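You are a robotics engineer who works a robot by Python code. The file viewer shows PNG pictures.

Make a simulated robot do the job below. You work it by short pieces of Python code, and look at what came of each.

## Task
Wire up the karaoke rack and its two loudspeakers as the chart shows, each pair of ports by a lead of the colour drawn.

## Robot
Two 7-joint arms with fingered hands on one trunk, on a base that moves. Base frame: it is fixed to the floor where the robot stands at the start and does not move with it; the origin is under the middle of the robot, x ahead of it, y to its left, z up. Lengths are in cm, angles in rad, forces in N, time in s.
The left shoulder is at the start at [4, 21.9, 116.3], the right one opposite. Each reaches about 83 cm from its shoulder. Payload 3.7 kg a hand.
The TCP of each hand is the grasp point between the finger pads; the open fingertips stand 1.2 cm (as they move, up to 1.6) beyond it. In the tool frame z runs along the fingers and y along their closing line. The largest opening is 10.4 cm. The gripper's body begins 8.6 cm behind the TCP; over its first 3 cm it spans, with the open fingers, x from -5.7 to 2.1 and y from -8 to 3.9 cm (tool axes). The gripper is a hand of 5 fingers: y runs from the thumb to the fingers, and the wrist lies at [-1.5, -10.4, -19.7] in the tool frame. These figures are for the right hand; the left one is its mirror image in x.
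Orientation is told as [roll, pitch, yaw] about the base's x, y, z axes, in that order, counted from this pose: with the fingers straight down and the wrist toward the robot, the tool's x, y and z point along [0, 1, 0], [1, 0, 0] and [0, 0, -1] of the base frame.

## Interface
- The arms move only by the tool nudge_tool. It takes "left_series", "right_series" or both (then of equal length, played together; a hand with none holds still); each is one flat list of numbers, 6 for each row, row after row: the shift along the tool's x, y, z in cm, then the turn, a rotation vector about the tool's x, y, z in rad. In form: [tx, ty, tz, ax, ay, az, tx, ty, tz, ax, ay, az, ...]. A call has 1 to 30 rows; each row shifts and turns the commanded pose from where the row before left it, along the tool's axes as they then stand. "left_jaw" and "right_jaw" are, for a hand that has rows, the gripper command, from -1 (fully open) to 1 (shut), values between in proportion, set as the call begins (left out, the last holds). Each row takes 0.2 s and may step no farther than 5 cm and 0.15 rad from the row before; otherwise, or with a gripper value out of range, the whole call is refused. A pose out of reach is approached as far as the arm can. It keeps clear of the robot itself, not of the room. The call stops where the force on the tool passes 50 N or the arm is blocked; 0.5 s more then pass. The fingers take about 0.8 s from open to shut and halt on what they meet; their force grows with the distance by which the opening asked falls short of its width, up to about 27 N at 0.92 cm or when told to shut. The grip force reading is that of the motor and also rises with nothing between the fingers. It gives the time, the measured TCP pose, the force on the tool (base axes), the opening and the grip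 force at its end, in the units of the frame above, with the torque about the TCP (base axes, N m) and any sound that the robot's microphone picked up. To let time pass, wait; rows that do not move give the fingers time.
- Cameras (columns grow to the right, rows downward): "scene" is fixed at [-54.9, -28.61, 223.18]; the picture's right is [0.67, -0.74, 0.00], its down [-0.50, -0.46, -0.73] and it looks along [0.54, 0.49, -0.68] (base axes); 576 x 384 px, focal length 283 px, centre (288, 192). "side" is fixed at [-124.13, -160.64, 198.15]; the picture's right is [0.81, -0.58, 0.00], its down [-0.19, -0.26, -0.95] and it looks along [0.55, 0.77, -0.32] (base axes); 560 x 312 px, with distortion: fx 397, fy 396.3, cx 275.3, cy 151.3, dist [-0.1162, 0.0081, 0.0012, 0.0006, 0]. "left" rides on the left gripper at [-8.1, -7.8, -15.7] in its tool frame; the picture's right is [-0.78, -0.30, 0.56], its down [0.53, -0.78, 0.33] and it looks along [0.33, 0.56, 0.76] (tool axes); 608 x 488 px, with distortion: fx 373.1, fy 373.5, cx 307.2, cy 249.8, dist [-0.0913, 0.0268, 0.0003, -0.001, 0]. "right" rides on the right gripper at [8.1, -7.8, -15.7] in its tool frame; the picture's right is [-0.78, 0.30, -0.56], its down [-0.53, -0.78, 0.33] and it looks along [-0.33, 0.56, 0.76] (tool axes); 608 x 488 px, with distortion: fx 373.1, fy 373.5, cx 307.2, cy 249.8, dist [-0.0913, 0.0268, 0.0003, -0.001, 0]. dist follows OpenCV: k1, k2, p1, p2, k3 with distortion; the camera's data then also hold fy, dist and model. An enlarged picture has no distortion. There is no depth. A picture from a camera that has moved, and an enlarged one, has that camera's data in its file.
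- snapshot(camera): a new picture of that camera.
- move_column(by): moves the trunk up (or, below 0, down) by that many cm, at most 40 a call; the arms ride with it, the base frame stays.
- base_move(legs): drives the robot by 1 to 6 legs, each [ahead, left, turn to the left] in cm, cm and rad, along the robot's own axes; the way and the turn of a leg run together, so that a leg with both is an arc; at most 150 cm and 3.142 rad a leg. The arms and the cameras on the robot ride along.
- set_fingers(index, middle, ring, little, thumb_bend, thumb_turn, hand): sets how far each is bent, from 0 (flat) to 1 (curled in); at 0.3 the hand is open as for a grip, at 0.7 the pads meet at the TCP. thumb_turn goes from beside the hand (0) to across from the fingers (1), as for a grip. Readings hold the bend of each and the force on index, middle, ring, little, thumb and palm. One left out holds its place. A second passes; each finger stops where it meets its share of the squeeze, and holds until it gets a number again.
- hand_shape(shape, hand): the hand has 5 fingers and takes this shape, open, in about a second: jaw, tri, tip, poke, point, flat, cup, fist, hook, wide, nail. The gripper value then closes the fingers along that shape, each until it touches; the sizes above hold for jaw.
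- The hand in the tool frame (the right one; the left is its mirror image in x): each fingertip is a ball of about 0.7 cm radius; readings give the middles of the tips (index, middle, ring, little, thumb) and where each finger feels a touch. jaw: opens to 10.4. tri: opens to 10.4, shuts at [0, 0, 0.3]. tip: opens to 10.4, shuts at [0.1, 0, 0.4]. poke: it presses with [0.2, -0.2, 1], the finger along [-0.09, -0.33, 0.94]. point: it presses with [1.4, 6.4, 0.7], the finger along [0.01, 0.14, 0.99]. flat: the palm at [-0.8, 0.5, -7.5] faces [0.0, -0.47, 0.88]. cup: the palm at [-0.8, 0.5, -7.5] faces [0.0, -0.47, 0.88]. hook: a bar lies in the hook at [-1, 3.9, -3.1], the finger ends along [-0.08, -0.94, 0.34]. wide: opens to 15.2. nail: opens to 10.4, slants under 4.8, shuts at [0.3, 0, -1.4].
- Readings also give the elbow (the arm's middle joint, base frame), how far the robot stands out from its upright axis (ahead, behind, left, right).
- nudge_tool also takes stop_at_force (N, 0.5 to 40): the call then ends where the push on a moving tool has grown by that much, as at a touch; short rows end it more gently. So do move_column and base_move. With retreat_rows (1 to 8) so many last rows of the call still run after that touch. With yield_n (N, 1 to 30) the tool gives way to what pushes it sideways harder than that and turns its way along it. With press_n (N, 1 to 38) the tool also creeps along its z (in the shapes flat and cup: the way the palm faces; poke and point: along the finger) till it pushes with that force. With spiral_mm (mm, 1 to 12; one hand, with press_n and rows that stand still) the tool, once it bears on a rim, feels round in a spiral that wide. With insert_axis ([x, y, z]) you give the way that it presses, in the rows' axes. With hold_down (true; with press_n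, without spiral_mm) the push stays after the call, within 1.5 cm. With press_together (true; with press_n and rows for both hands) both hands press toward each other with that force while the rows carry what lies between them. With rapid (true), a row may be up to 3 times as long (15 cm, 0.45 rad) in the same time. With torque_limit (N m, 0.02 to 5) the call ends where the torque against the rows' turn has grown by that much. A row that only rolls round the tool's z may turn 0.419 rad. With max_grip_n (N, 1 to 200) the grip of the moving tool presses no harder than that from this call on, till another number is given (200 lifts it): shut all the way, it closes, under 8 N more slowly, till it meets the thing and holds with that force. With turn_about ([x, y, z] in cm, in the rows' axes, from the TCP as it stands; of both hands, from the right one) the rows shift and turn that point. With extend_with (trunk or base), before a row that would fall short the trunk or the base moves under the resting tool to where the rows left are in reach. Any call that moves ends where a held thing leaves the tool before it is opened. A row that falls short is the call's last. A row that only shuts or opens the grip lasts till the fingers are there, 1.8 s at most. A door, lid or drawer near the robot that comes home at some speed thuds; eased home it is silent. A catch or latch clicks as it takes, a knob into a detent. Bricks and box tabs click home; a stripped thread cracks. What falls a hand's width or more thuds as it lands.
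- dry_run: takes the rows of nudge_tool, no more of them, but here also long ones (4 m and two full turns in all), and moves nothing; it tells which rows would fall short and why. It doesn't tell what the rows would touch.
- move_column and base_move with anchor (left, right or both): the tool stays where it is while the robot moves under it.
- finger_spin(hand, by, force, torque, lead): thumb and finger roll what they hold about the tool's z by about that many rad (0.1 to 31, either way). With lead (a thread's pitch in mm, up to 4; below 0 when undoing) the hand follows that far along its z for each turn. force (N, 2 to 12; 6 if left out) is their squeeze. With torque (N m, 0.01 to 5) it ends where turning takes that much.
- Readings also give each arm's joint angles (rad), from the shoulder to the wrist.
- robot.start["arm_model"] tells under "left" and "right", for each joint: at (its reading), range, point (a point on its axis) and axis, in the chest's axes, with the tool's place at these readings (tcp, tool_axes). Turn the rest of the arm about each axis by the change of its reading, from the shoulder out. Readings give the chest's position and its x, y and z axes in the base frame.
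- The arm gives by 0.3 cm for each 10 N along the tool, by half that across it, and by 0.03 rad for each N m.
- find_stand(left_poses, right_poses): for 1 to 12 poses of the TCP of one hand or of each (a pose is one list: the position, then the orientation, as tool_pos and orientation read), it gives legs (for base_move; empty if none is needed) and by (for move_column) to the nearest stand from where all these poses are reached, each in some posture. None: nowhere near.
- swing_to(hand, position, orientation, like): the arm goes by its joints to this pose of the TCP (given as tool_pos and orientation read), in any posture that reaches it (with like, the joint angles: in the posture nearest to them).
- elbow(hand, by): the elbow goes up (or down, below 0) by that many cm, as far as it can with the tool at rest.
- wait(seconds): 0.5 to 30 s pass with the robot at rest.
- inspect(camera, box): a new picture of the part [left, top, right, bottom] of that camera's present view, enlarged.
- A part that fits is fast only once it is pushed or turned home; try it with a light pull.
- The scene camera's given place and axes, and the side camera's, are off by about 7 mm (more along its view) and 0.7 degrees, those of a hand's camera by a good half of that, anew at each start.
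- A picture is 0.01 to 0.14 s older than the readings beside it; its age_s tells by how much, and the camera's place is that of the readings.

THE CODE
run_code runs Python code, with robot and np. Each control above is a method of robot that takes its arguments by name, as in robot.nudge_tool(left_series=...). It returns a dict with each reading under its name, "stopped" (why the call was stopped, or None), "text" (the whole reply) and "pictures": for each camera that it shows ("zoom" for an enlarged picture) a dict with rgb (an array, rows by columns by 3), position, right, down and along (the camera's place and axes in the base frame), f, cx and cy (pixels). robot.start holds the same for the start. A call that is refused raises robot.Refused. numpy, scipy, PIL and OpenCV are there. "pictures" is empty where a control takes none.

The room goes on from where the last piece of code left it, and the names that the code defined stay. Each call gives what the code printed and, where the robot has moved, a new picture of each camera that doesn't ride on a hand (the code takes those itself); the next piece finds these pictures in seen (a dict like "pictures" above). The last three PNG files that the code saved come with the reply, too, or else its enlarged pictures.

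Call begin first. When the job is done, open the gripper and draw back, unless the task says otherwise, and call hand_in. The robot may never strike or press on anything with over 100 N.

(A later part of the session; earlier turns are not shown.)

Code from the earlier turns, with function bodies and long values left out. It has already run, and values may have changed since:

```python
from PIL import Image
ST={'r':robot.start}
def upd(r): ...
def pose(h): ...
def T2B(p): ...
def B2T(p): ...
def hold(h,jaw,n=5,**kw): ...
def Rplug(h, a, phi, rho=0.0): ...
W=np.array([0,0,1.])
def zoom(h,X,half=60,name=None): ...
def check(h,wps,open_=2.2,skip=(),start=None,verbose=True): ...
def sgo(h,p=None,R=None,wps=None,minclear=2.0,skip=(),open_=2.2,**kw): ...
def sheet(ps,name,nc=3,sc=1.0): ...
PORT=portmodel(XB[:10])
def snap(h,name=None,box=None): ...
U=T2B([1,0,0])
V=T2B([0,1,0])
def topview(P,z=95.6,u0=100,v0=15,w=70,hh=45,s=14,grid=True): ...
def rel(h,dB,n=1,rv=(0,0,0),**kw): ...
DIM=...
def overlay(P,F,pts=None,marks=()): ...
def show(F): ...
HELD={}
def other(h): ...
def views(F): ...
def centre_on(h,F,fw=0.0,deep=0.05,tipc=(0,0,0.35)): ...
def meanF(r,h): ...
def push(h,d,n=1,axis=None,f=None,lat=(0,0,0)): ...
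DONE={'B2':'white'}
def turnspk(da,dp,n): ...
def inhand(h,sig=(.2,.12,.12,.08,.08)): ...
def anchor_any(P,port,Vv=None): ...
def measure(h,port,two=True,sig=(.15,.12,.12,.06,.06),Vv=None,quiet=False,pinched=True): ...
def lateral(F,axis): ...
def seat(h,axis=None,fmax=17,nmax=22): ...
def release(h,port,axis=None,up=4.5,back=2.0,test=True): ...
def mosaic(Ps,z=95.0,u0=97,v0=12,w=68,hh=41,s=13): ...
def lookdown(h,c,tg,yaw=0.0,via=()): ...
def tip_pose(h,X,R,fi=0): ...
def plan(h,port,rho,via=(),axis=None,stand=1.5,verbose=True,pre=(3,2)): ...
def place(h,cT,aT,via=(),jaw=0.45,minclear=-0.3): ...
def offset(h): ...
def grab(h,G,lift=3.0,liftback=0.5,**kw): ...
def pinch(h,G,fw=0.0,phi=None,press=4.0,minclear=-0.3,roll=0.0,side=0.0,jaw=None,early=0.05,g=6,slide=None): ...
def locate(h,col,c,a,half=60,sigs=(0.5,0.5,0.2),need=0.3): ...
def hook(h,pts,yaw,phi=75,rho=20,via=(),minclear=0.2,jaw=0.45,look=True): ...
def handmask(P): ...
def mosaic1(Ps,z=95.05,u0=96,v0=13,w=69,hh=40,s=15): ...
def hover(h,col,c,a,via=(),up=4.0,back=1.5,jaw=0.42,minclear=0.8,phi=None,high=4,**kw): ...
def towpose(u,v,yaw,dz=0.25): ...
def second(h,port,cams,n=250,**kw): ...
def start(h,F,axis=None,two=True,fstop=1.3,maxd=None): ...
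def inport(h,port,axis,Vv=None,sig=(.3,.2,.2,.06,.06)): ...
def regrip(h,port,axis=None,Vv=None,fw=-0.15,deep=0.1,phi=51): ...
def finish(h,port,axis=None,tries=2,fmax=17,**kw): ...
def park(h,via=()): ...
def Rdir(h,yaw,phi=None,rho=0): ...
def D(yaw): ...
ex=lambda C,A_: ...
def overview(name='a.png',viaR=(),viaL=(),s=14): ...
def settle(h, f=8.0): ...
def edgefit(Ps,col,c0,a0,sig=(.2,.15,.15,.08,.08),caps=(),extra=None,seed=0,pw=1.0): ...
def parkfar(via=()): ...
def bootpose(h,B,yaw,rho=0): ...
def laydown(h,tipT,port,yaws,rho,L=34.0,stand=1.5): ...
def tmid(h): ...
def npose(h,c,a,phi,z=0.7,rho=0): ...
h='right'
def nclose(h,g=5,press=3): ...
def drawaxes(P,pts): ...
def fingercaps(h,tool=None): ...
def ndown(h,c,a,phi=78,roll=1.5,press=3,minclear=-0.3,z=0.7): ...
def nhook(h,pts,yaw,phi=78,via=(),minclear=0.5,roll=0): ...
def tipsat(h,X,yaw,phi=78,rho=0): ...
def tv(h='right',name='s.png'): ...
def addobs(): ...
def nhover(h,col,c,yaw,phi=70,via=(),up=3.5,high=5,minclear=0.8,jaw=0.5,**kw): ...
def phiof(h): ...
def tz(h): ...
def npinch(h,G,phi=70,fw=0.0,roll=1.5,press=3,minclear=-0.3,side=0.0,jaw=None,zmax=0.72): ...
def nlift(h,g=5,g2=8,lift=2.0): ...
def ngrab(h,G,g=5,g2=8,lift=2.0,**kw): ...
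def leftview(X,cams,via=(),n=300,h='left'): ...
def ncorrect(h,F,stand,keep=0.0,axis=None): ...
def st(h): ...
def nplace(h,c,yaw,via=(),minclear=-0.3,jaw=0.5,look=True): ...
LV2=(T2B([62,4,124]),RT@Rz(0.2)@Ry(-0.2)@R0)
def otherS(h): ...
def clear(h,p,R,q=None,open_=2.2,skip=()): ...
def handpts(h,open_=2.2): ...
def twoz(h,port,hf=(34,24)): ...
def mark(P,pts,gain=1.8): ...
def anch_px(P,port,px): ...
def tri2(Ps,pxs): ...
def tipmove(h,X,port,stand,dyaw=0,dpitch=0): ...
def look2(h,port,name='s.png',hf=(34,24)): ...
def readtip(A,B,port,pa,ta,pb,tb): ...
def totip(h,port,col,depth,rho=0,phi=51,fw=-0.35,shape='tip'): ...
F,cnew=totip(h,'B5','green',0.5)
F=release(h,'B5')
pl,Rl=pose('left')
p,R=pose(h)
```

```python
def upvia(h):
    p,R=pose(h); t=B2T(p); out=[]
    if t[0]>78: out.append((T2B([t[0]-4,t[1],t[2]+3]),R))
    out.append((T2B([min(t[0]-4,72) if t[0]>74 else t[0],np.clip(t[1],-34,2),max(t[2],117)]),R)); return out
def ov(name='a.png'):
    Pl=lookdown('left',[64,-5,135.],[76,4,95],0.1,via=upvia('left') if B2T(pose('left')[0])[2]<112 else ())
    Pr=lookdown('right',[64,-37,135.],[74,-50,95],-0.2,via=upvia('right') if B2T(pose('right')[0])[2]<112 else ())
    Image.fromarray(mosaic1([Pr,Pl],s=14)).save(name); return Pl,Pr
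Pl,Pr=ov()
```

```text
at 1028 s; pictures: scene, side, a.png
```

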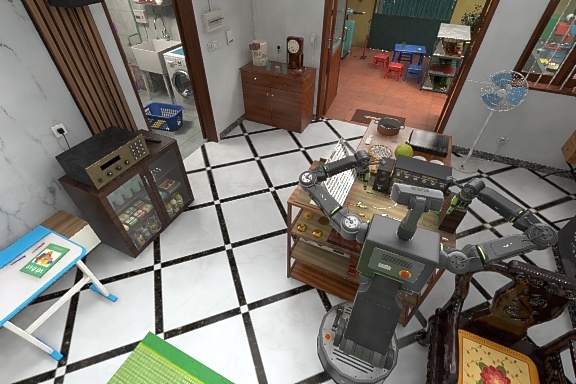

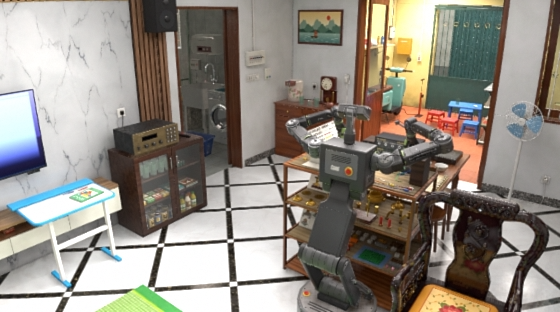

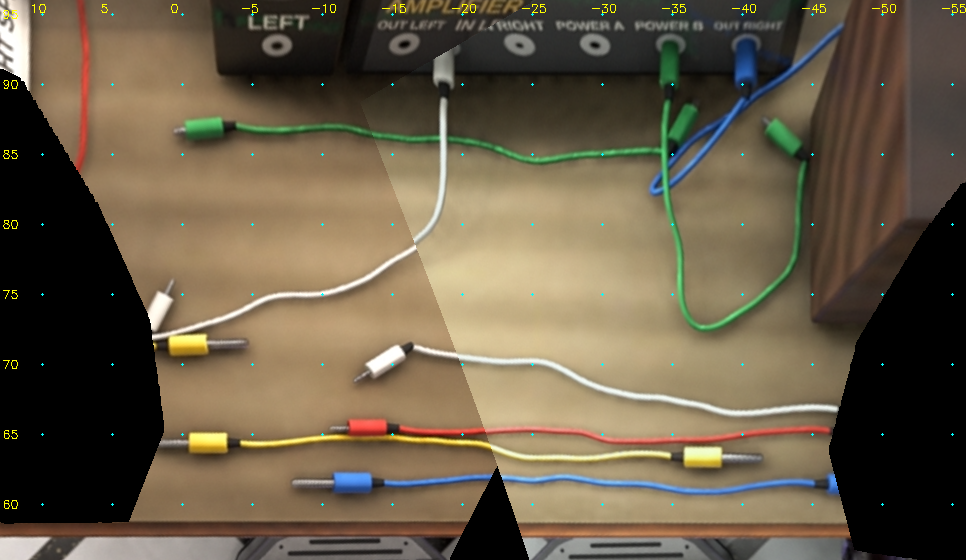

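```python
parkfar()
h='right'
def cordpinch(h,c,yaw,phi=72,via=(),jaw=0.6,minclear=0.3,press=4):
    if ST['r'][h+'_shape']!='nail': upd(robot.hand_shape(shape='nail',hand=h))
    r=hold(h,jaw,n=4,max_grip_n=200); cB=T2B([c[0],c[1],95]); pg,Rg=npose(h,cB,D(yaw),phi)
    check(h,list(via)+[(pg+W*7,Rg),(pg,Rg)],skip=('tips','table'),open_=1.8)
    sgo(h,wps=list(via)+[(pg+W*7,Rg),(pg+W*2,Rg)],minclear=minclear,skip=('tips','table'),quiet=True,open_=1.8)
    ndown(h,cB,D(yaw),phi=phi,minclear=minclear-0.5); P=zoom(h,cB,90); nclose(h,g=8,press=press); r=rel(h,W*1.2,2); upd(robot.wait(seconds=0.5)); st(h)
    return [P,zoom(h,cB+W,110)]
ims=cordpinch(h,(84.6,-26),58,via=[(T2B([72,-30,114]),Rdir(h,58,np.radians(72)))])
sheet(ims,'s.png',nc=2)
```

```text
check right clear (1.3, 'rack', 'hand', 5) margin 0.42 err 0.00 q [ 1.57  0.3  -1.9   1.47 -2.29  1.19 -1.01]
  down: tips z-ZT [0.34 0.39] F [ 0.1 -0.6  1. ] [0.0, 0.0, 0.1, 0.1, 0.8, 0.0]
  closed  [0.0, 0.1, 0.1, 0.0, 2.0, 0.0] 0.0 [0.72 0.52]
   0.0 0.0 [0.45, 0.28, -1.34] [0.27, -1.06, -1.41] F [ 0.   0.1 -0.2] gf 3.5 w 0.0 [0.76, 0.98, 1.0, 1.0, 0.5, 1.0]
at 1047 s; pictures: scene, side, s.png
```

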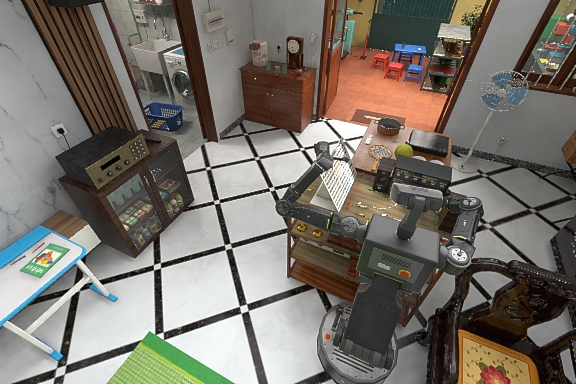

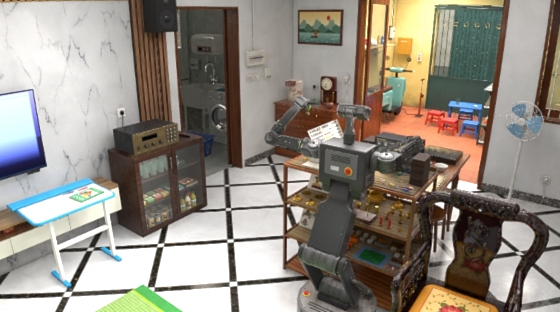

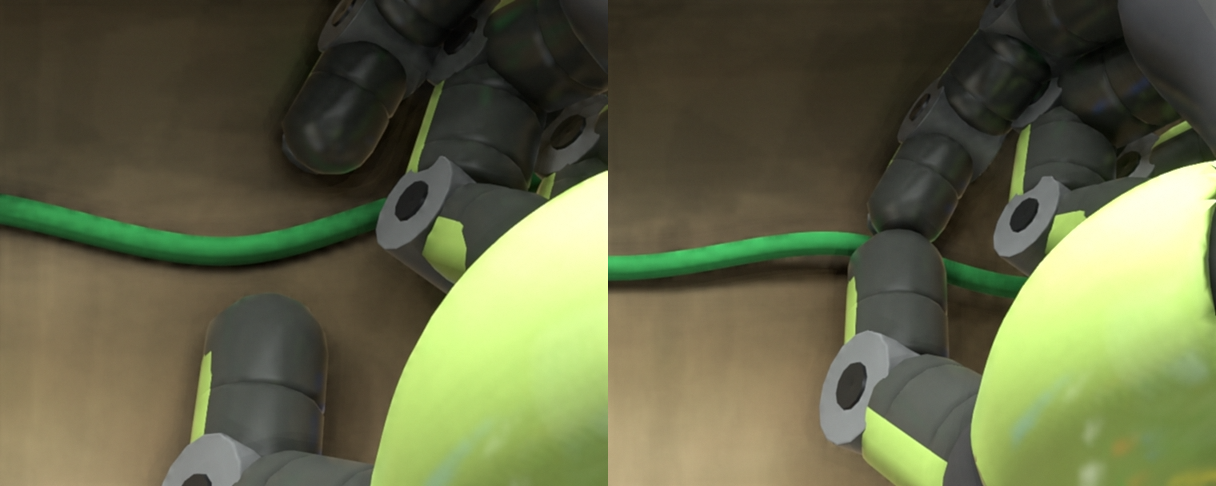

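```python
sgo(h,wps=[tipsat(h,[78,-25.5,96.5],60,phi=72),tipsat(h,[72,-26,96.5],60,phi=72)],minclear=0.3,skip=('tips','table'),step=1.0,quiet=True); upd(robot.wait(seconds=0.5))
P=snap(h); sheet([P,topview(P,z=95.1,u0=92,v0=-5,w=38,hh=30,s=16)],'s.png',nc=2)
```

```text
at 1051 s; pictures: scene, side, s.png
```

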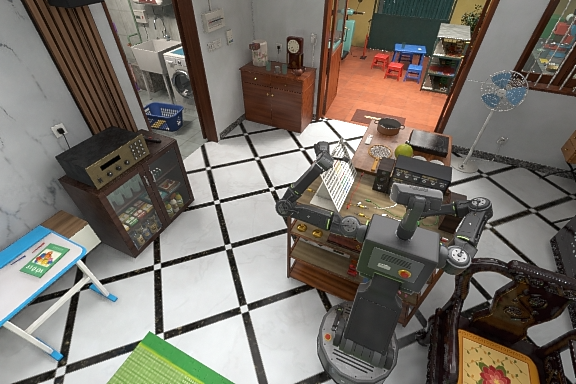

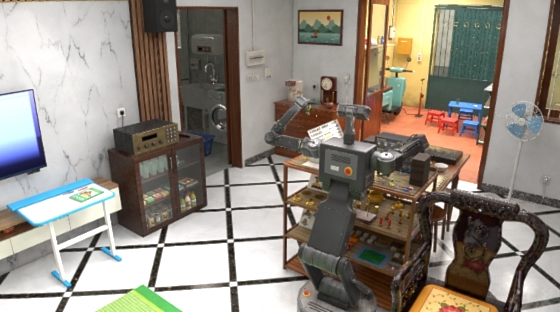

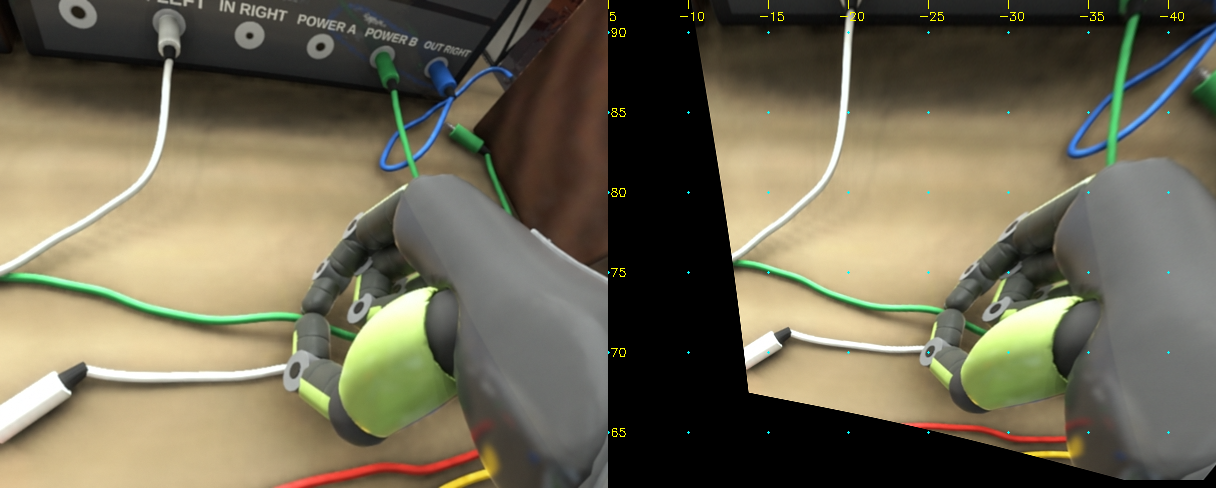

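```python
sgo(h,wps=[tipsat(h,[73,-25,101],70,phi=75),tipsat(h,[75,-24,106],80,phi=75)],minclear=0.3,skip=('tips','table'),step=1.0,quiet=True); upd(robot.wait(seconds=0.5))
Pl=lookdown('left',[62,6,136.],[76,2,95],0.1)
P=snap(h); sheet([P,Pl,zoom('side',T2B([75,-30,98]),45),zoom('scene',T2B([75,-25,98]),45)],'s.png',nc=2)
```

```text
at 1058 s; pictures: scene, side, s.png
```

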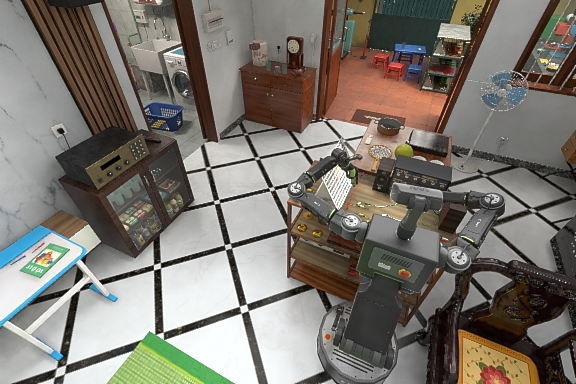

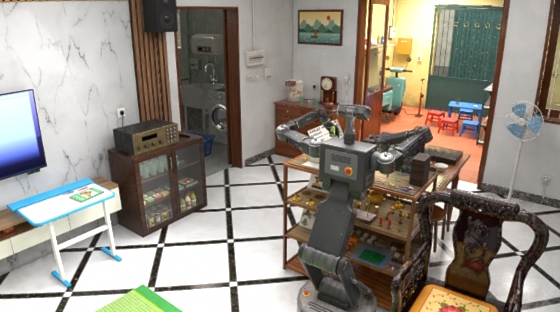

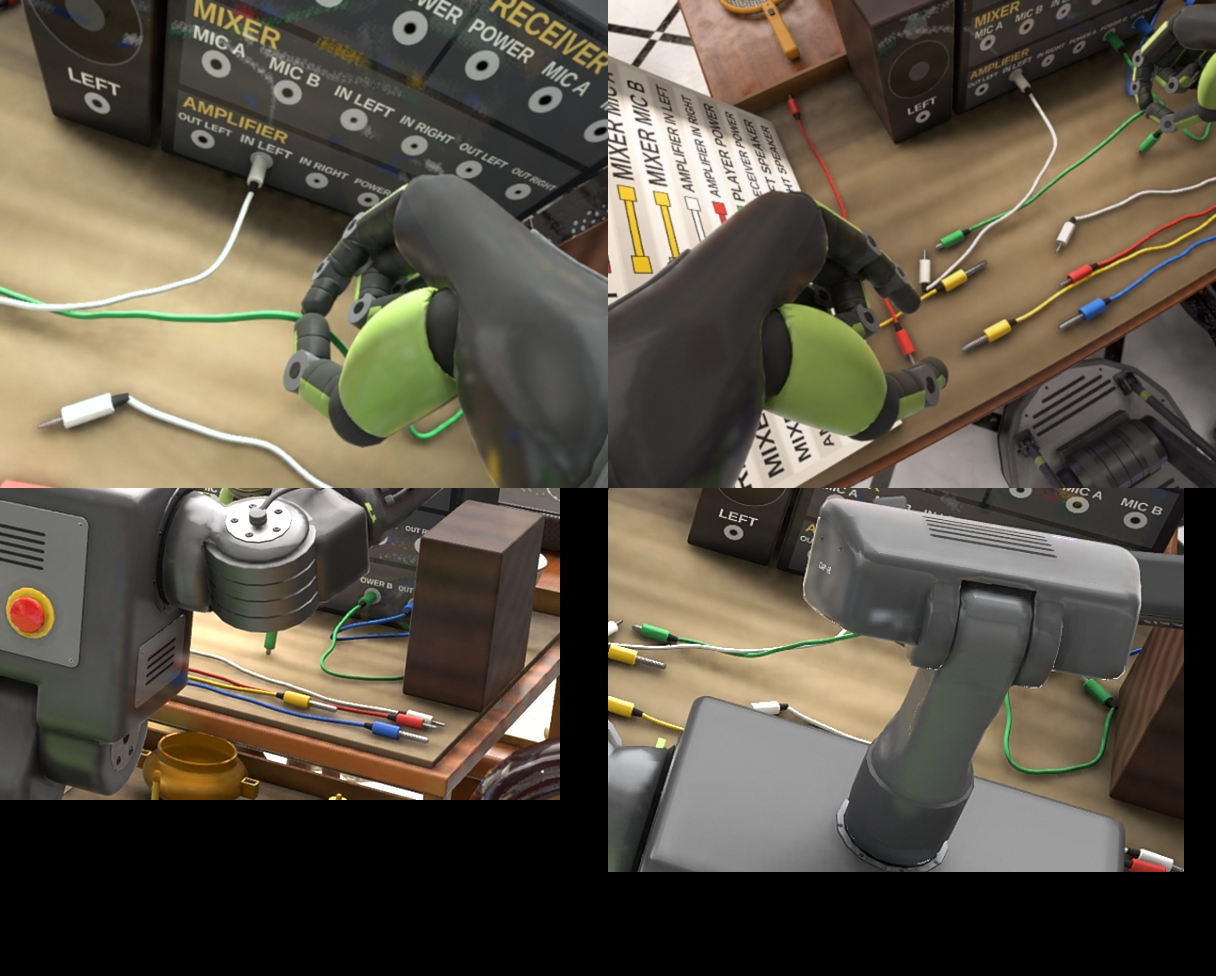

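```python
wps=[tipsat(h,[77,-24.5,107.5],75,phi=75),tipsat(h,[82,-24.5,107.5],60,phi=75)]
sgo(h,wps=wps,minclear=0.8,step=1.2,quiet=True); upd(robot.wait(seconds=1))
wps=[tipsat(h,[80,-24.3,105],58,phi=75),tipsat(h,[77,-24,102.5],55,phi=75),tipsat(h,[74,-23.5,99.5],50,phi=75),tipsat(h,[72,-23,96.3],45,phi=75)]
sgo(h,wps=wps,minclear=0.3,skip=('tips','table'),step=1.0,quiet=True); upd(robot.wait(seconds=0.5))
r=hold(h,0.5,n=4,max_grip_n=200); r=rel(h,W*4,3)
Pl,Pr=ov()
```

```text
at 1074 s; pictures: scene, side, a.png
```

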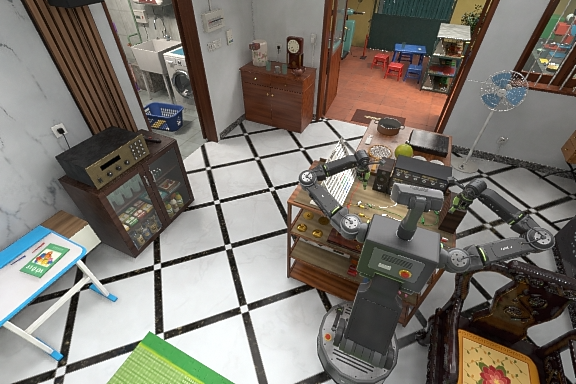

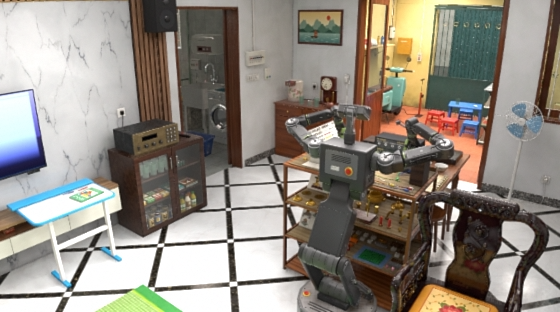

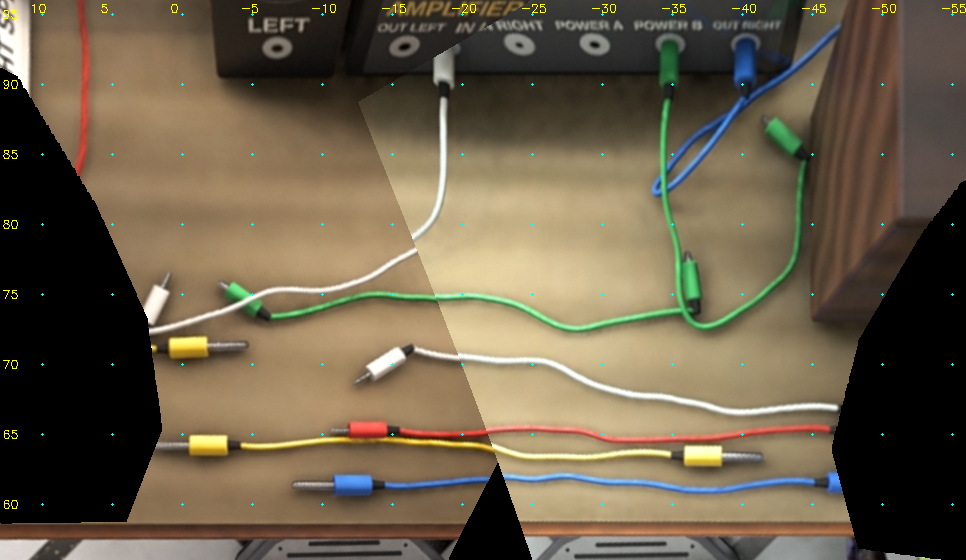

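```python
parkfar()
ims=cordpinch(h,(73.0,-26.0),75,phi=78)
sgo(h,wps=[tipsat(h,[73,-22,96.5],80,phi=78),tipsat(h,[74,-19,96.5],95,phi=78)],minclear=0.3,skip=('tips','table'),step=1.0,quiet=True)
r=rel(h,-W*0.8,2); r=hold(h,0.5,n=4,max_grip_n=200); r=rel(h,W*4,3)
Pl,Pr=ov()
```

```text
check right clear (2.6, 'spkR', 'hand', 32) margin 0.40 err 0.00 q [ 1.58  0.45 -1.9   1.94 -2.39  1.3  -1.07]
  down: tips z-ZT [0.5  0.48] F [-0.5 -0.7  1.4] [0.0, 0.1, 0.0, 0.0, 0.0, 0.0]
  closed  [0.0, 0.1, 0.0, 0.0, 2.9, 0.0] 0.0 [0.49 0.4 ]
   0.0 0.1 [0.47, 0.19, -1.43] [0.23, -1.26, -1.53] F [-0.   0.2  0.2] gf 3.9 w 0.0 [0.77, 0.98, 1.0, 1.0, 0.5, 1.0]
at 1103 s; pictures: scene, side, a.png
```

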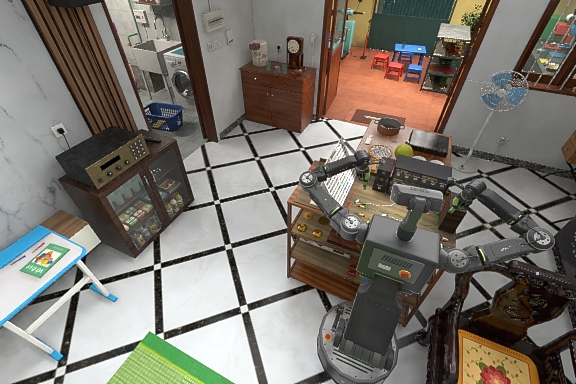

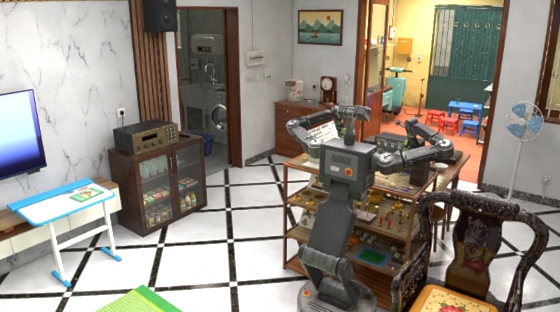

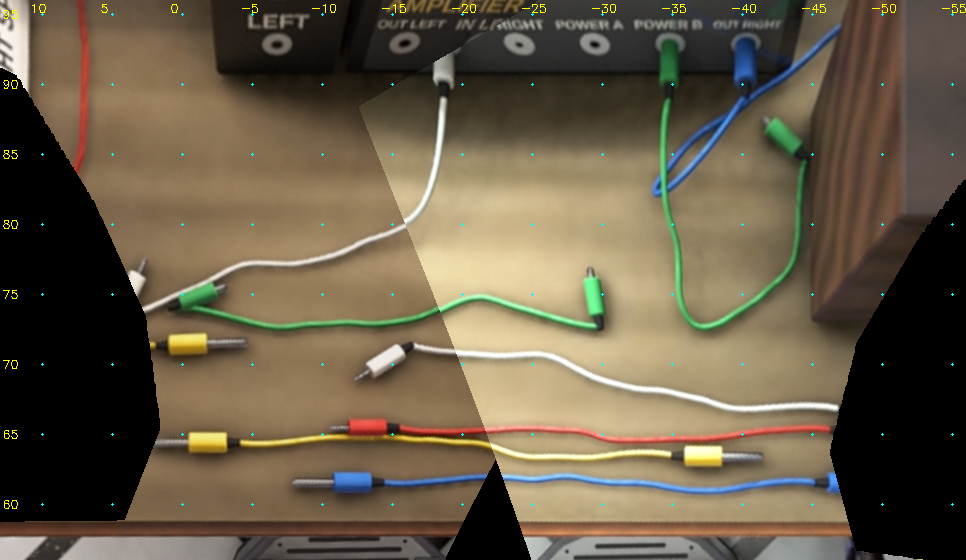

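```python
sgo('left',*LV2,quiet=True)
G=nhover(h,'green',(74.8,-29.4),10,phi=56,via=[(T2B([68,-32,112]),Rdir(h,30,np.radians(65)))])
a,G2=npinch(h,G,phi=56,fw=-0.4,jaw=0.56)
r=nclose(h,g=5,press=6); r=rel(h,W*2,3); upd(robot.wait(seconds=0.5)); F=inhand(h,sig=(.15,.1,.1,.04,.03)); print('phi',phiof(h),offset(h)); st(h)
sheet([overlay(G['Z'],G),overlay(F['Z'],F)],'s.png',nc=2)
for rho in (-10,0,10): wps,c=plan(h,'B4',rho)
```

```text
green c [ 74.6  -29.45  95.33] yaw 9.6 pitch -0.4 r 0.577 L 2.600 [(0.4, 99)]
  tips z-ZT [0.49 0.52] F [-0.6 -0.5  2.4] [0.0, 0.0, 0.0, 0.0, 0.1, 0.0] None
  closed  [6.8, 0.1, 0.0, 0.0, 7.8, 0.0] 0.55 [0.46 0.53]
  held 4.6 4.8 ct [ 0.58 -0.34 -1.25] at [ 0.78 -0.12  0.61] [(0.37, 84)] tips [0.48, 0.78, -1.25] [0.25, -1.43, -1.45]
phi 52.146544376356786 (-0.057203327783448416, 0.23228940960733252)
   4.6 4.8 [0.48, 0.78, -1.25] [0.25, -1.43, -1.45] F [0.  0.1 0.2] gf 4.8 w 0.45 [0.75, 1.0, 1.0, 1.0, 0.5, 1.0]
check right clear (0.8, 'rack', 'hand', 9) margin 0.22 err 0.00 q [ 1.53 -0.17 -2.09  0.79 -2.14  1.7  -0.21]
check right clear (0.4, 'pB5', 'hand', 4) margin 0.31 err 0.00 q [ 1.58 -0.08 -2.05  0.93 -2.06  1.62 -0.12]
check right clear (-0.2, 'pB5', 'hand', 4) margin 0.36 err 0.00 q [ 1.61  0.02 -1.99  1.04 -2.02  1.53 -0.05]
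at 1119 s; pictures: scene, side, s.png
```

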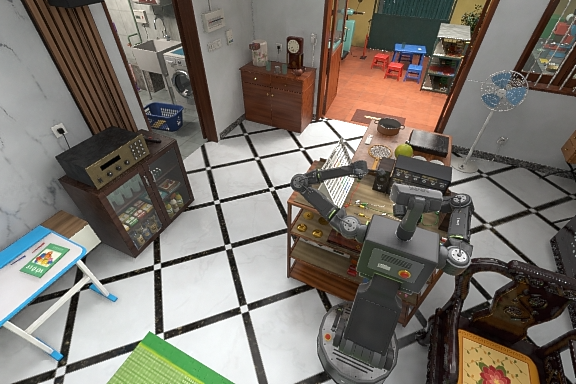

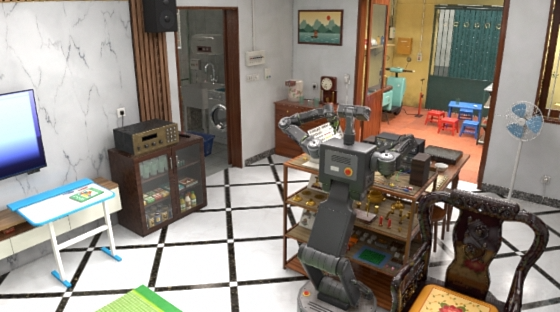

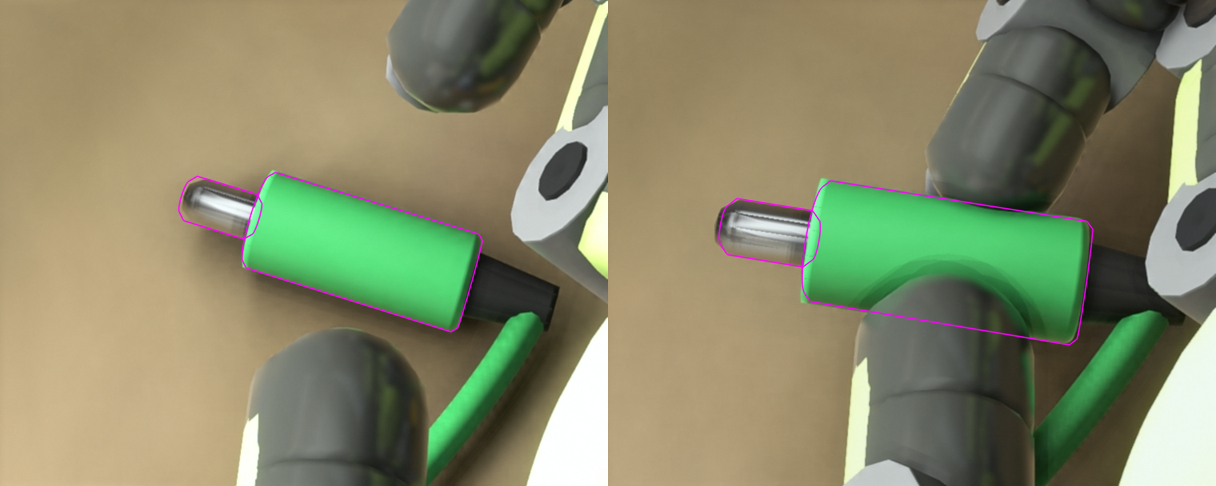

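```python
def approach(h,port,rho,via=None,cams=None,stand=1.0,minclear=0.2,pre=(3,2),hf=None):
    p,R=pose(h); via=[(p+W*3,R)] if via is None else via
    wps,c=plan(h,port,rho,via=via,stand=stand,pre=pre)
    sgo(h,wps=wps,minclear=minclear,skip=('tips',),open_=1.3,step=1.5,astep=0.07,quiet=True); upd(robot.wait(seconds=0.5)); st(h)
    if cams is not None: second(h,port,cams)
    return look2(h,port,hf=hf or (38,28))
col,ct,at=HELD[h]; at=np.array([np.sin(np.radians(55)),-0.12,np.cos(np.radians(55))]); HELD[h]=(col,ct,at/np.linalg.norm(at))
A,B=approach(h,'B4',-3,cams=[[76,2,116],[74,2,118]])
```

```text
check right clear (0.6, 'pB5', 'hand', 4) margin 0.28 err 0.00 q [ 1.56 -0.12 -2.04  0.85 -2.06  1.65 -0.21]
   4.3 4.7 [0.48, 0.78, -1.25] [0.25, -1.43, -1.45] F [0.3 0.1 0.1] gf 5.1 w 0.47 [0.75, 1.0, 1.0, 1.0, 0.5, 1.0]
  second cam [ 73.65   1.35 121.25]
None B4
at 1126 s; pictures: scene, side, s.png
```

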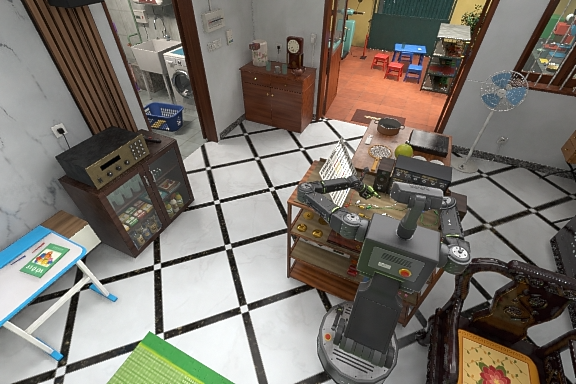

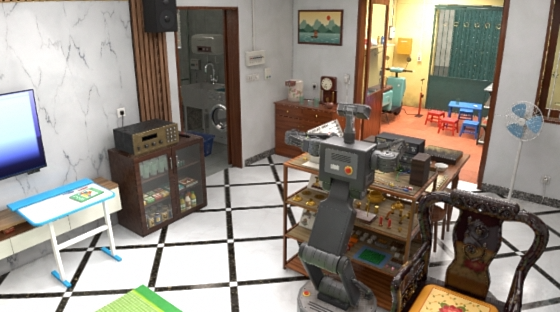

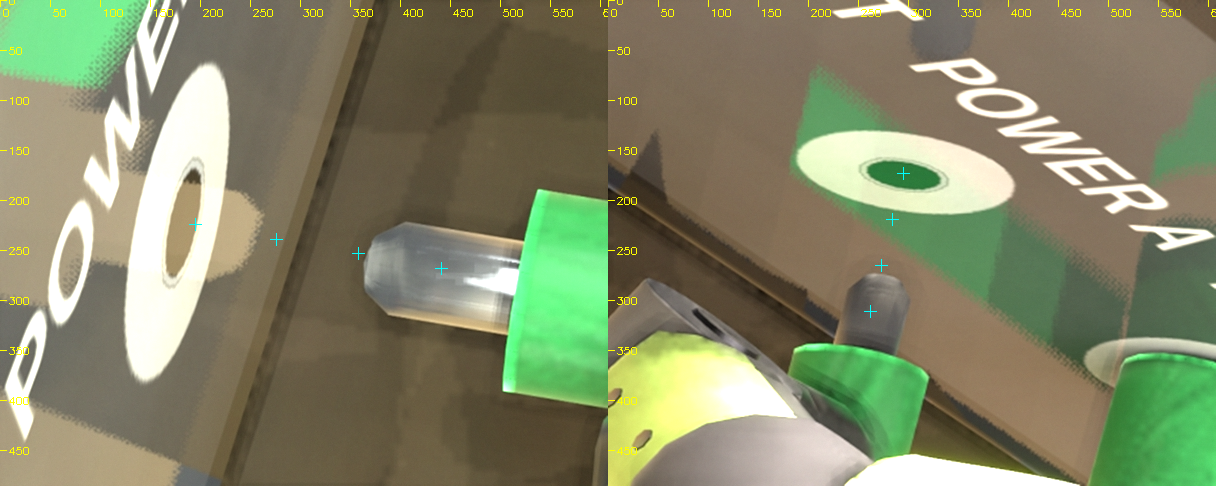

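```python
def nstart(h,port,X,fstop=6.0,maxd=None,step=0.2,dyaw=0,dpitch=0):
    col=HELD[h][0]; maxd=maxd or DIM[col]['pl']+0.3
    tipmove(h,X,port,0.15,dyaw,dpitch); d=-0.15; u0=pose(h)[0]@U+0.15
    while d<maxd:
        Fm=meanF(ST['r'],h); lat=V*np.clip(Fm@V/35,-.05,.05)*(abs(Fm@V)>0.9)
        r=push(h,step,lat=lat); d+=step
        if -meanF(r,h)@U>fstop or r['snd'] or abs(r[h+'_fingertips'][0][0])>0.68 or r[h+'_finger forces'][0]<2: break
    st(h); print('  commanded depth %.2f, moved %.2f'%(d,pose(h)[0]@U-u0)); return r
X=readtip(A,B,'B4',(181,223),(369,266),None,(274,283))
r=nstart(h,'B4',X)
A,B=look2(h,'B4',hf=(60,30))
```

```text
tip-port [-1.22  0.1   0.12] [0.031, 0.031] pinch->tip yaw 2.3 pitch 3.3
  push 0.20  uvz [ 88.62 -30.42  96.65] F [-1.1  0.9  0.1] T [-0.02 -0.04  0.04] fing 3.6 4.6  
  push 0.20  uvz [ 89.03 -30.42  96.76] F [-3.1  1.4 -0.4] T [-0.01 -0.03 -0.02] fing 5.3 6.2  
  push 0.20  uvz [ 89.04 -30.44  96.68] F [-3.2  1.5 -0.1] T [-0.02 -0.02  0.08] fing 5.9 6.9  
  push 0.20  uvz [ 89.21 -30.37  96.74] F [-5.   0.8 -0.3] T [-0.01 -0.07  0.02] fing 5.8 6.1  
  push 0.20  uvz [ 89.33 -30.5   96.69] F [-5.8  1.4  0.4] T [-0.03 -0.04 -0.01] fing 6.2 7.2  
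  push 0.20  uvz [ 89.59 -30.4   96.62] F [-6.3 -0.2  0.4] T [-0.03 -0.06  0.03] fing 6.8 6.2  
   6.8 6.2 [0.48, 0.78, -1.25] [0.24, -1.27, -1.45] F [-6.3 -0.2  0.4] gf 4.7 w 0.45 [0.75, 0.99, 1.0, 1.0, 0.5, 1.0]
  commanded depth 1.05, moved 0.83
None None
at 1135 s; pictures: scene, side, s.png
```

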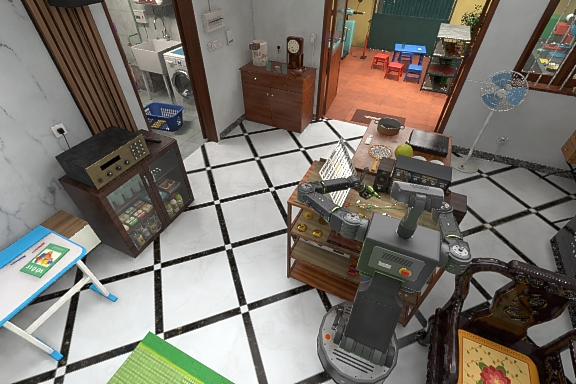

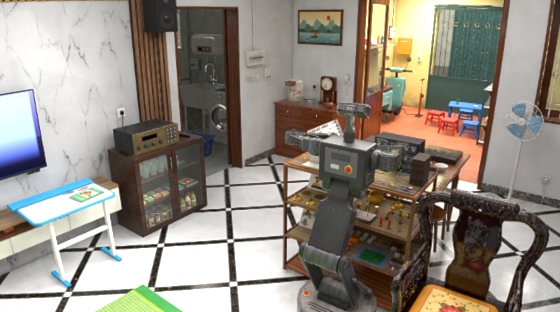

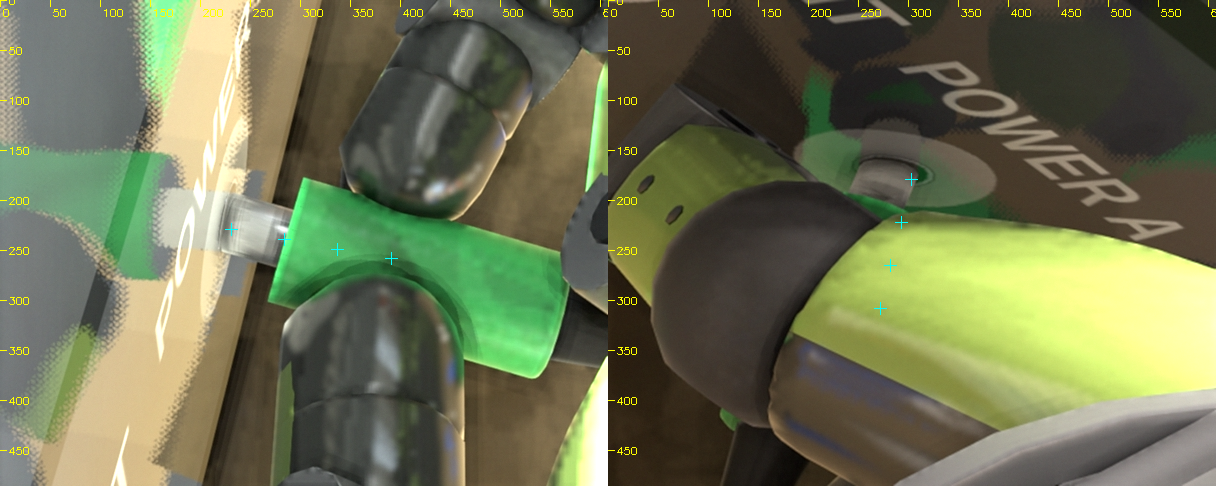

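```python
r=push(h,-0.15,lat=W*0.28-V*0.05); r=hold(h,1,n=2,max_grip_n=8); st(h)
for k in range(3):
    r=push(h,0.15); st(h)
    if -meanF(r,h)@U>7.5 or abs(r[h+'_fingertips'][0][0])>0.68: break
A,B=look2(h,'B4',hf=(60,36))
```

```text
push -0.15  uvz [ 89.5  -30.28  97.04] F [-3.   0.9 -1. ] T [ 0.01 -0.01  0.02] fing 5.6 6.3  
   7.5 8.9 [0.48, 0.78, -1.25] [0.31, -1.39, -1.46] F [-3.3  1.3 -0.9] gf 7.7 w 0.41 [0.75, 1.0, 1.0, 1.0, 0.5, 1.0]
  push 0.15  uvz [ 89.55 -30.24  97.06] F [-4.   1.4 -0.4] T [-0.02 -0.03  0.02] fing 8.3 9.0  
   8.3 9.0 [0.48, 0.78, -1.25] [0.4, -1.25, -1.52] F [-4.   1.4 -0.4] gf 7.8 w 0.43 [0.75, 1.0, 1.0, 1.0, 0.5, 1.0]
  push 0.15  uvz [ 89.73 -30.31  96.81] F [-5.4  1.9  0. ] T [-0.04 -0.06  0.05] fing 8.5 9.6  
   8.5 9.6 [0.48, 0.78, -1.25] [0.4, -1.25, -1.52] F [-5.4  1.9  0. ] gf 8.2 w 0.43 [0.75, 1.0, 1.0, 1.0, 0.5, 1.0]
  push 0.15  uvz [ 89.77 -30.3   96.92] F [-6.6  1.8  0.5] T [-0.03 -0.03  0.04] fing 9.0 9.9  
   9.0 9.9 [0.48, 0.78, -1.25] [0.26, -1.33, -1.46] F [-6.6  1.8  0.5] gf 7.9 w 0.44 [0.75, 1.0, 1.0, 1.0, 0.5, 1.0]
None None
at 1140 s; pictures: scene, side, s.png
```

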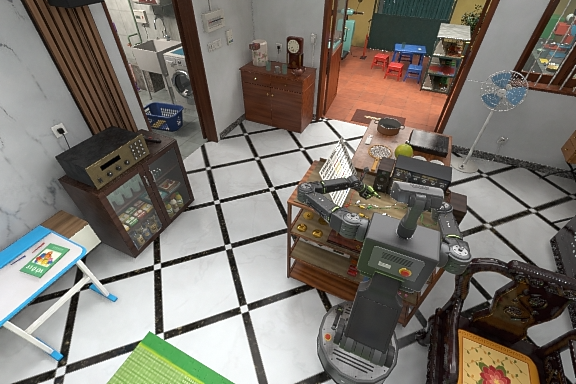

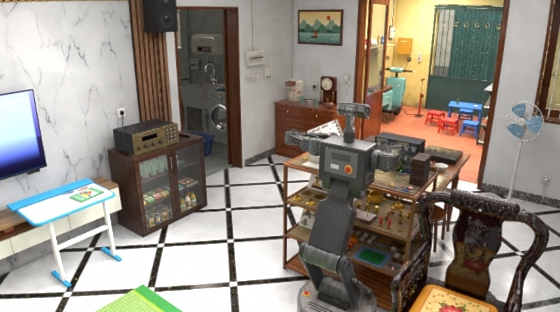

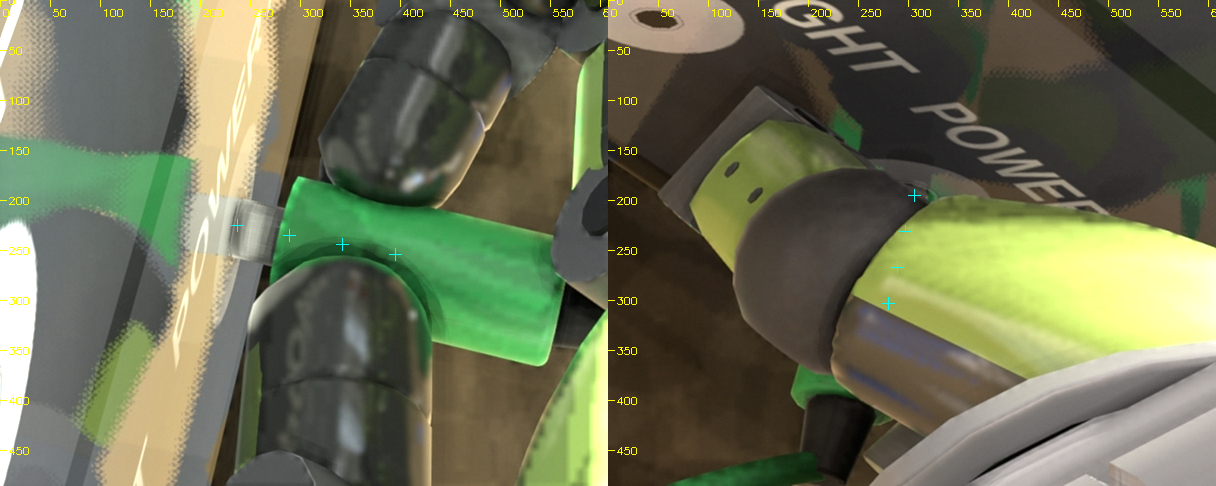

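```python
def letgo(h,jaw=0.64):
    fa=-meanF(ST['r'],h)@U
    if fa>1.5: r=rel(h,-U*min(0.5,fa/22)); upd(robot.wait(seconds=0.5))
    r=hold(h,jaw,n=3,max_grip_n=200); r=upd(robot.wait(seconds=0.5)); st(h)
    r=rel(h,-U*0.6+W*0.3,2); r=rel(h,-U*0.7+W*3,4); upd(robot.wait(seconds=0.5))
letgo(h); Z0=zoom('left',PORT['B4']-U*1.5,40)
Fq=edgefit([Z0],'green',PORT['B4']-U*1.7,U,sig=(.2,.15,.15,.06,.06),caps=fingercaps(h)); show(Fq)
if Fq['inl'][0][0]>0.22:
    F,cnew=totip(h,'B4','green',0.5); sheet([overlay(Z0,Fq),views(F)[0],zoom('left',PORT['B4']-U*1.5,40)],'s.png',nc=2)
else: sheet([overlay(Z0,Fq)],'s.png',nc=1)
```

```text
0.0 0.0 [0.36, 1.69, -1.29] [0.29, -1.71, -1.47] F [-0.2  0.2 -0.2] gf 0.0 w 1.9 [0.72, 0.93, 0.95, 0.96, 0.5, 1.0]
green c [ 88.77 -29.63  98.03] yaw -2.6 pitch 0.8 r 0.577 L 2.600 [(0.3, 83)]
  depth 0.48 of 0.90 yaw -0.1 pitch 4.6 [(0.27, 89)] B4 ct [-0.54  0.16  2.47]
  move [ 0.51 -0.16 -2.12]
   None [ 88.49 -30.09  98.2 ]
  depth 0.62 of 0.90 yaw -0.4 pitch 4.9 [(0.33, 97)] None ct [ 0.28 -0.04  0.48]
at 1155 s; pictures: scene, side, s.png
```

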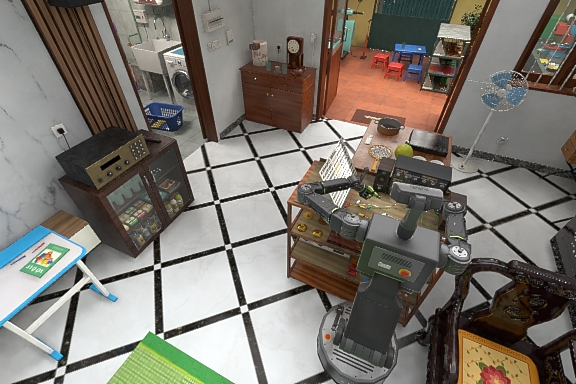

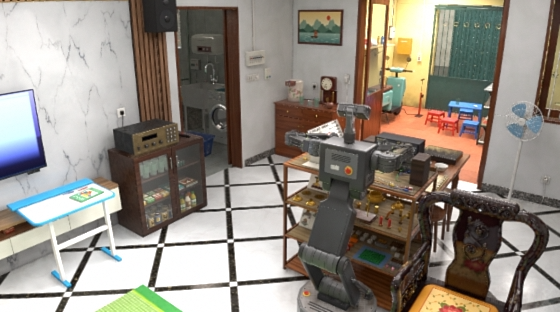

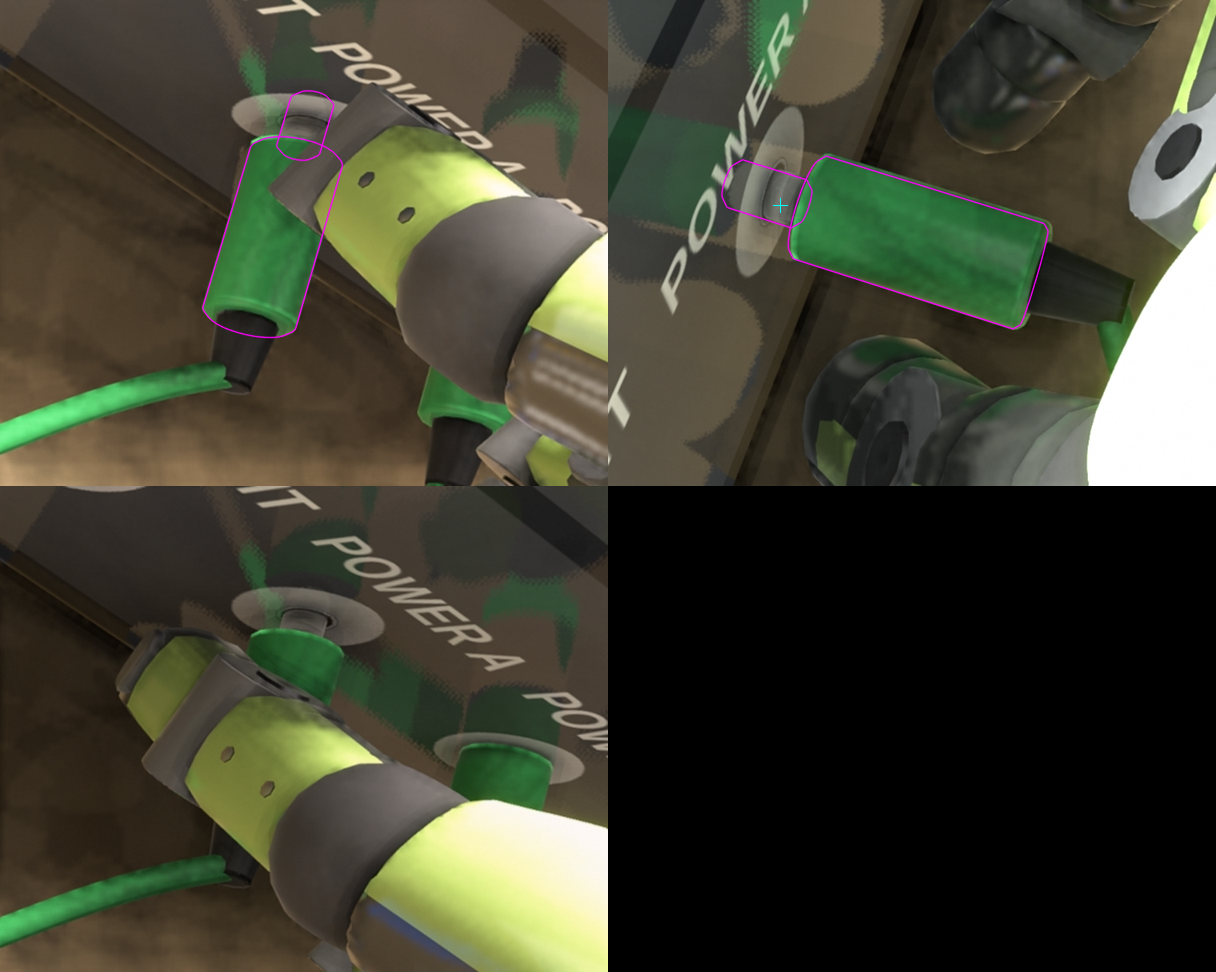

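```python
def tipseat(h,port,dz=-0.12,du=0.0,fmax=17,nmax=12):
    r=rel(h,W*dz+U*du)
    r=hold(h,1,n=3,max_grip_n=5); r=hold(h,1,n=3,max_grip_n=18); r=upd(robot.wait(seconds=0.5)); st(h)
    r=seat(h,U,fmax=fmax,nmax=nmax)
    if r['snd']: F=release(h,port); addobs(); print(DONE); return F
    print('NO SNAP')
F=tipseat(h,'B4',du=-0.12)
sheet(views(F)+[snap('left')],'s.png',nc=2)
```

```text
17.7 16.3 [0.1, 0.94, 0.45] [0.05, -1.06, 0.37] F [-0.3 -1.   0.1] gf 18.4 w 0.45 [0.67, 1.0, 1.0, 1.0, 0.67, 1.0]
  push 0.35  uvz [ 88.34 -30.04  97.99] F [-6.3 -1.6  0.5] T [ 0.02 -0.02 -0.03] fing 18.5 16.6  
  push 0.25  uvz [ 88.5  -30.16  98.06] F [-9.5 -2.1  0.7] T [ 0.01  0.03 -0.04] fing 18.8 16.4  
  push 0.25  uvz [ 88.54 -30.2   98.08] F [-13.3  -1.9   1.4] T [-0.02  0.03 -0.07] fing 19.0 17.0  
  push 0.15  uvz [ 88.85 -30.19  97.98] F [-10.   -1.7   1.1] T [-0.01  0.01 -0.02] fing 18.4 17.0 ['heard: snap'] 
  pull test 2.9 N 17.1
  depth 1.04 of 0.90 yaw -0.1 pitch 2.6 [(0.31, 97)] None ct [ 0.7  -0.19  0.53]
{'B2': 'white', 'SR': 'blue', 'B6': 'blue', 'B5': 'green', 'B4': 'green'}
at 1169 s; pictures: scene, side, s.png
```

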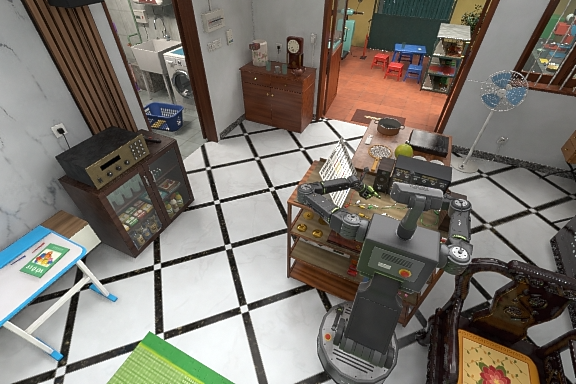

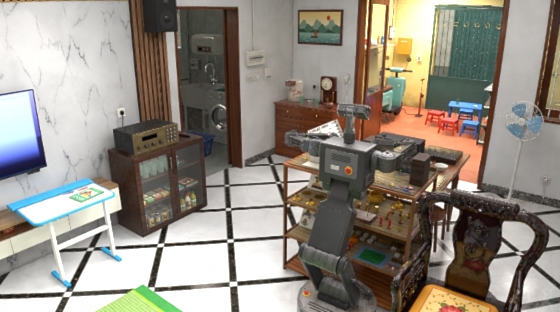

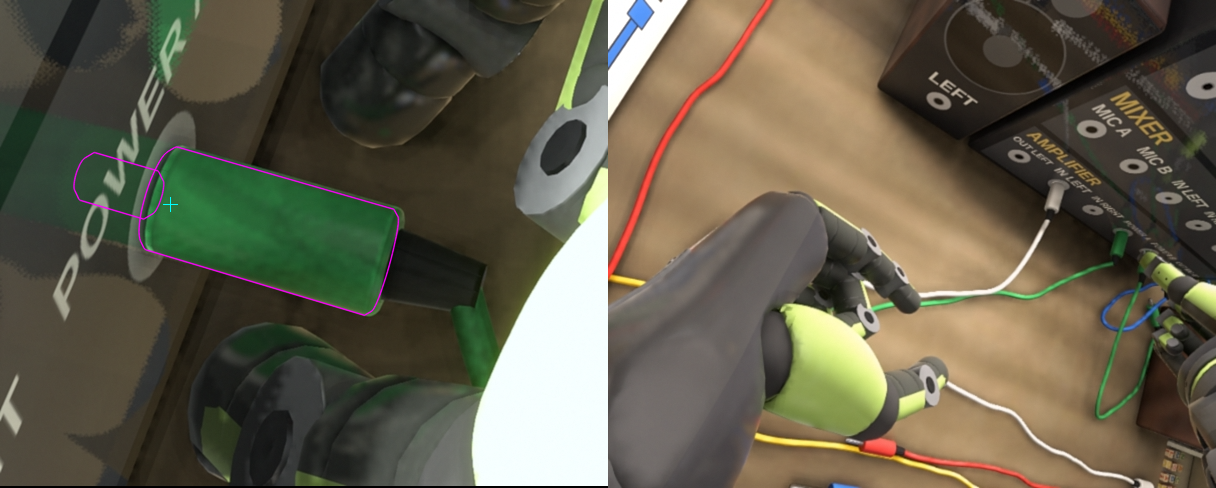

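```python
def leftaway():
    pl,Rl=pose('left'); sgo('left',wps=[(pl+V*3+W*5-U*3,Rl),LV2],quiet=True)
leftaway(); Pl,Pr=ov()
```

```text
at 1179 s; pictures: scene, side, a.png
```

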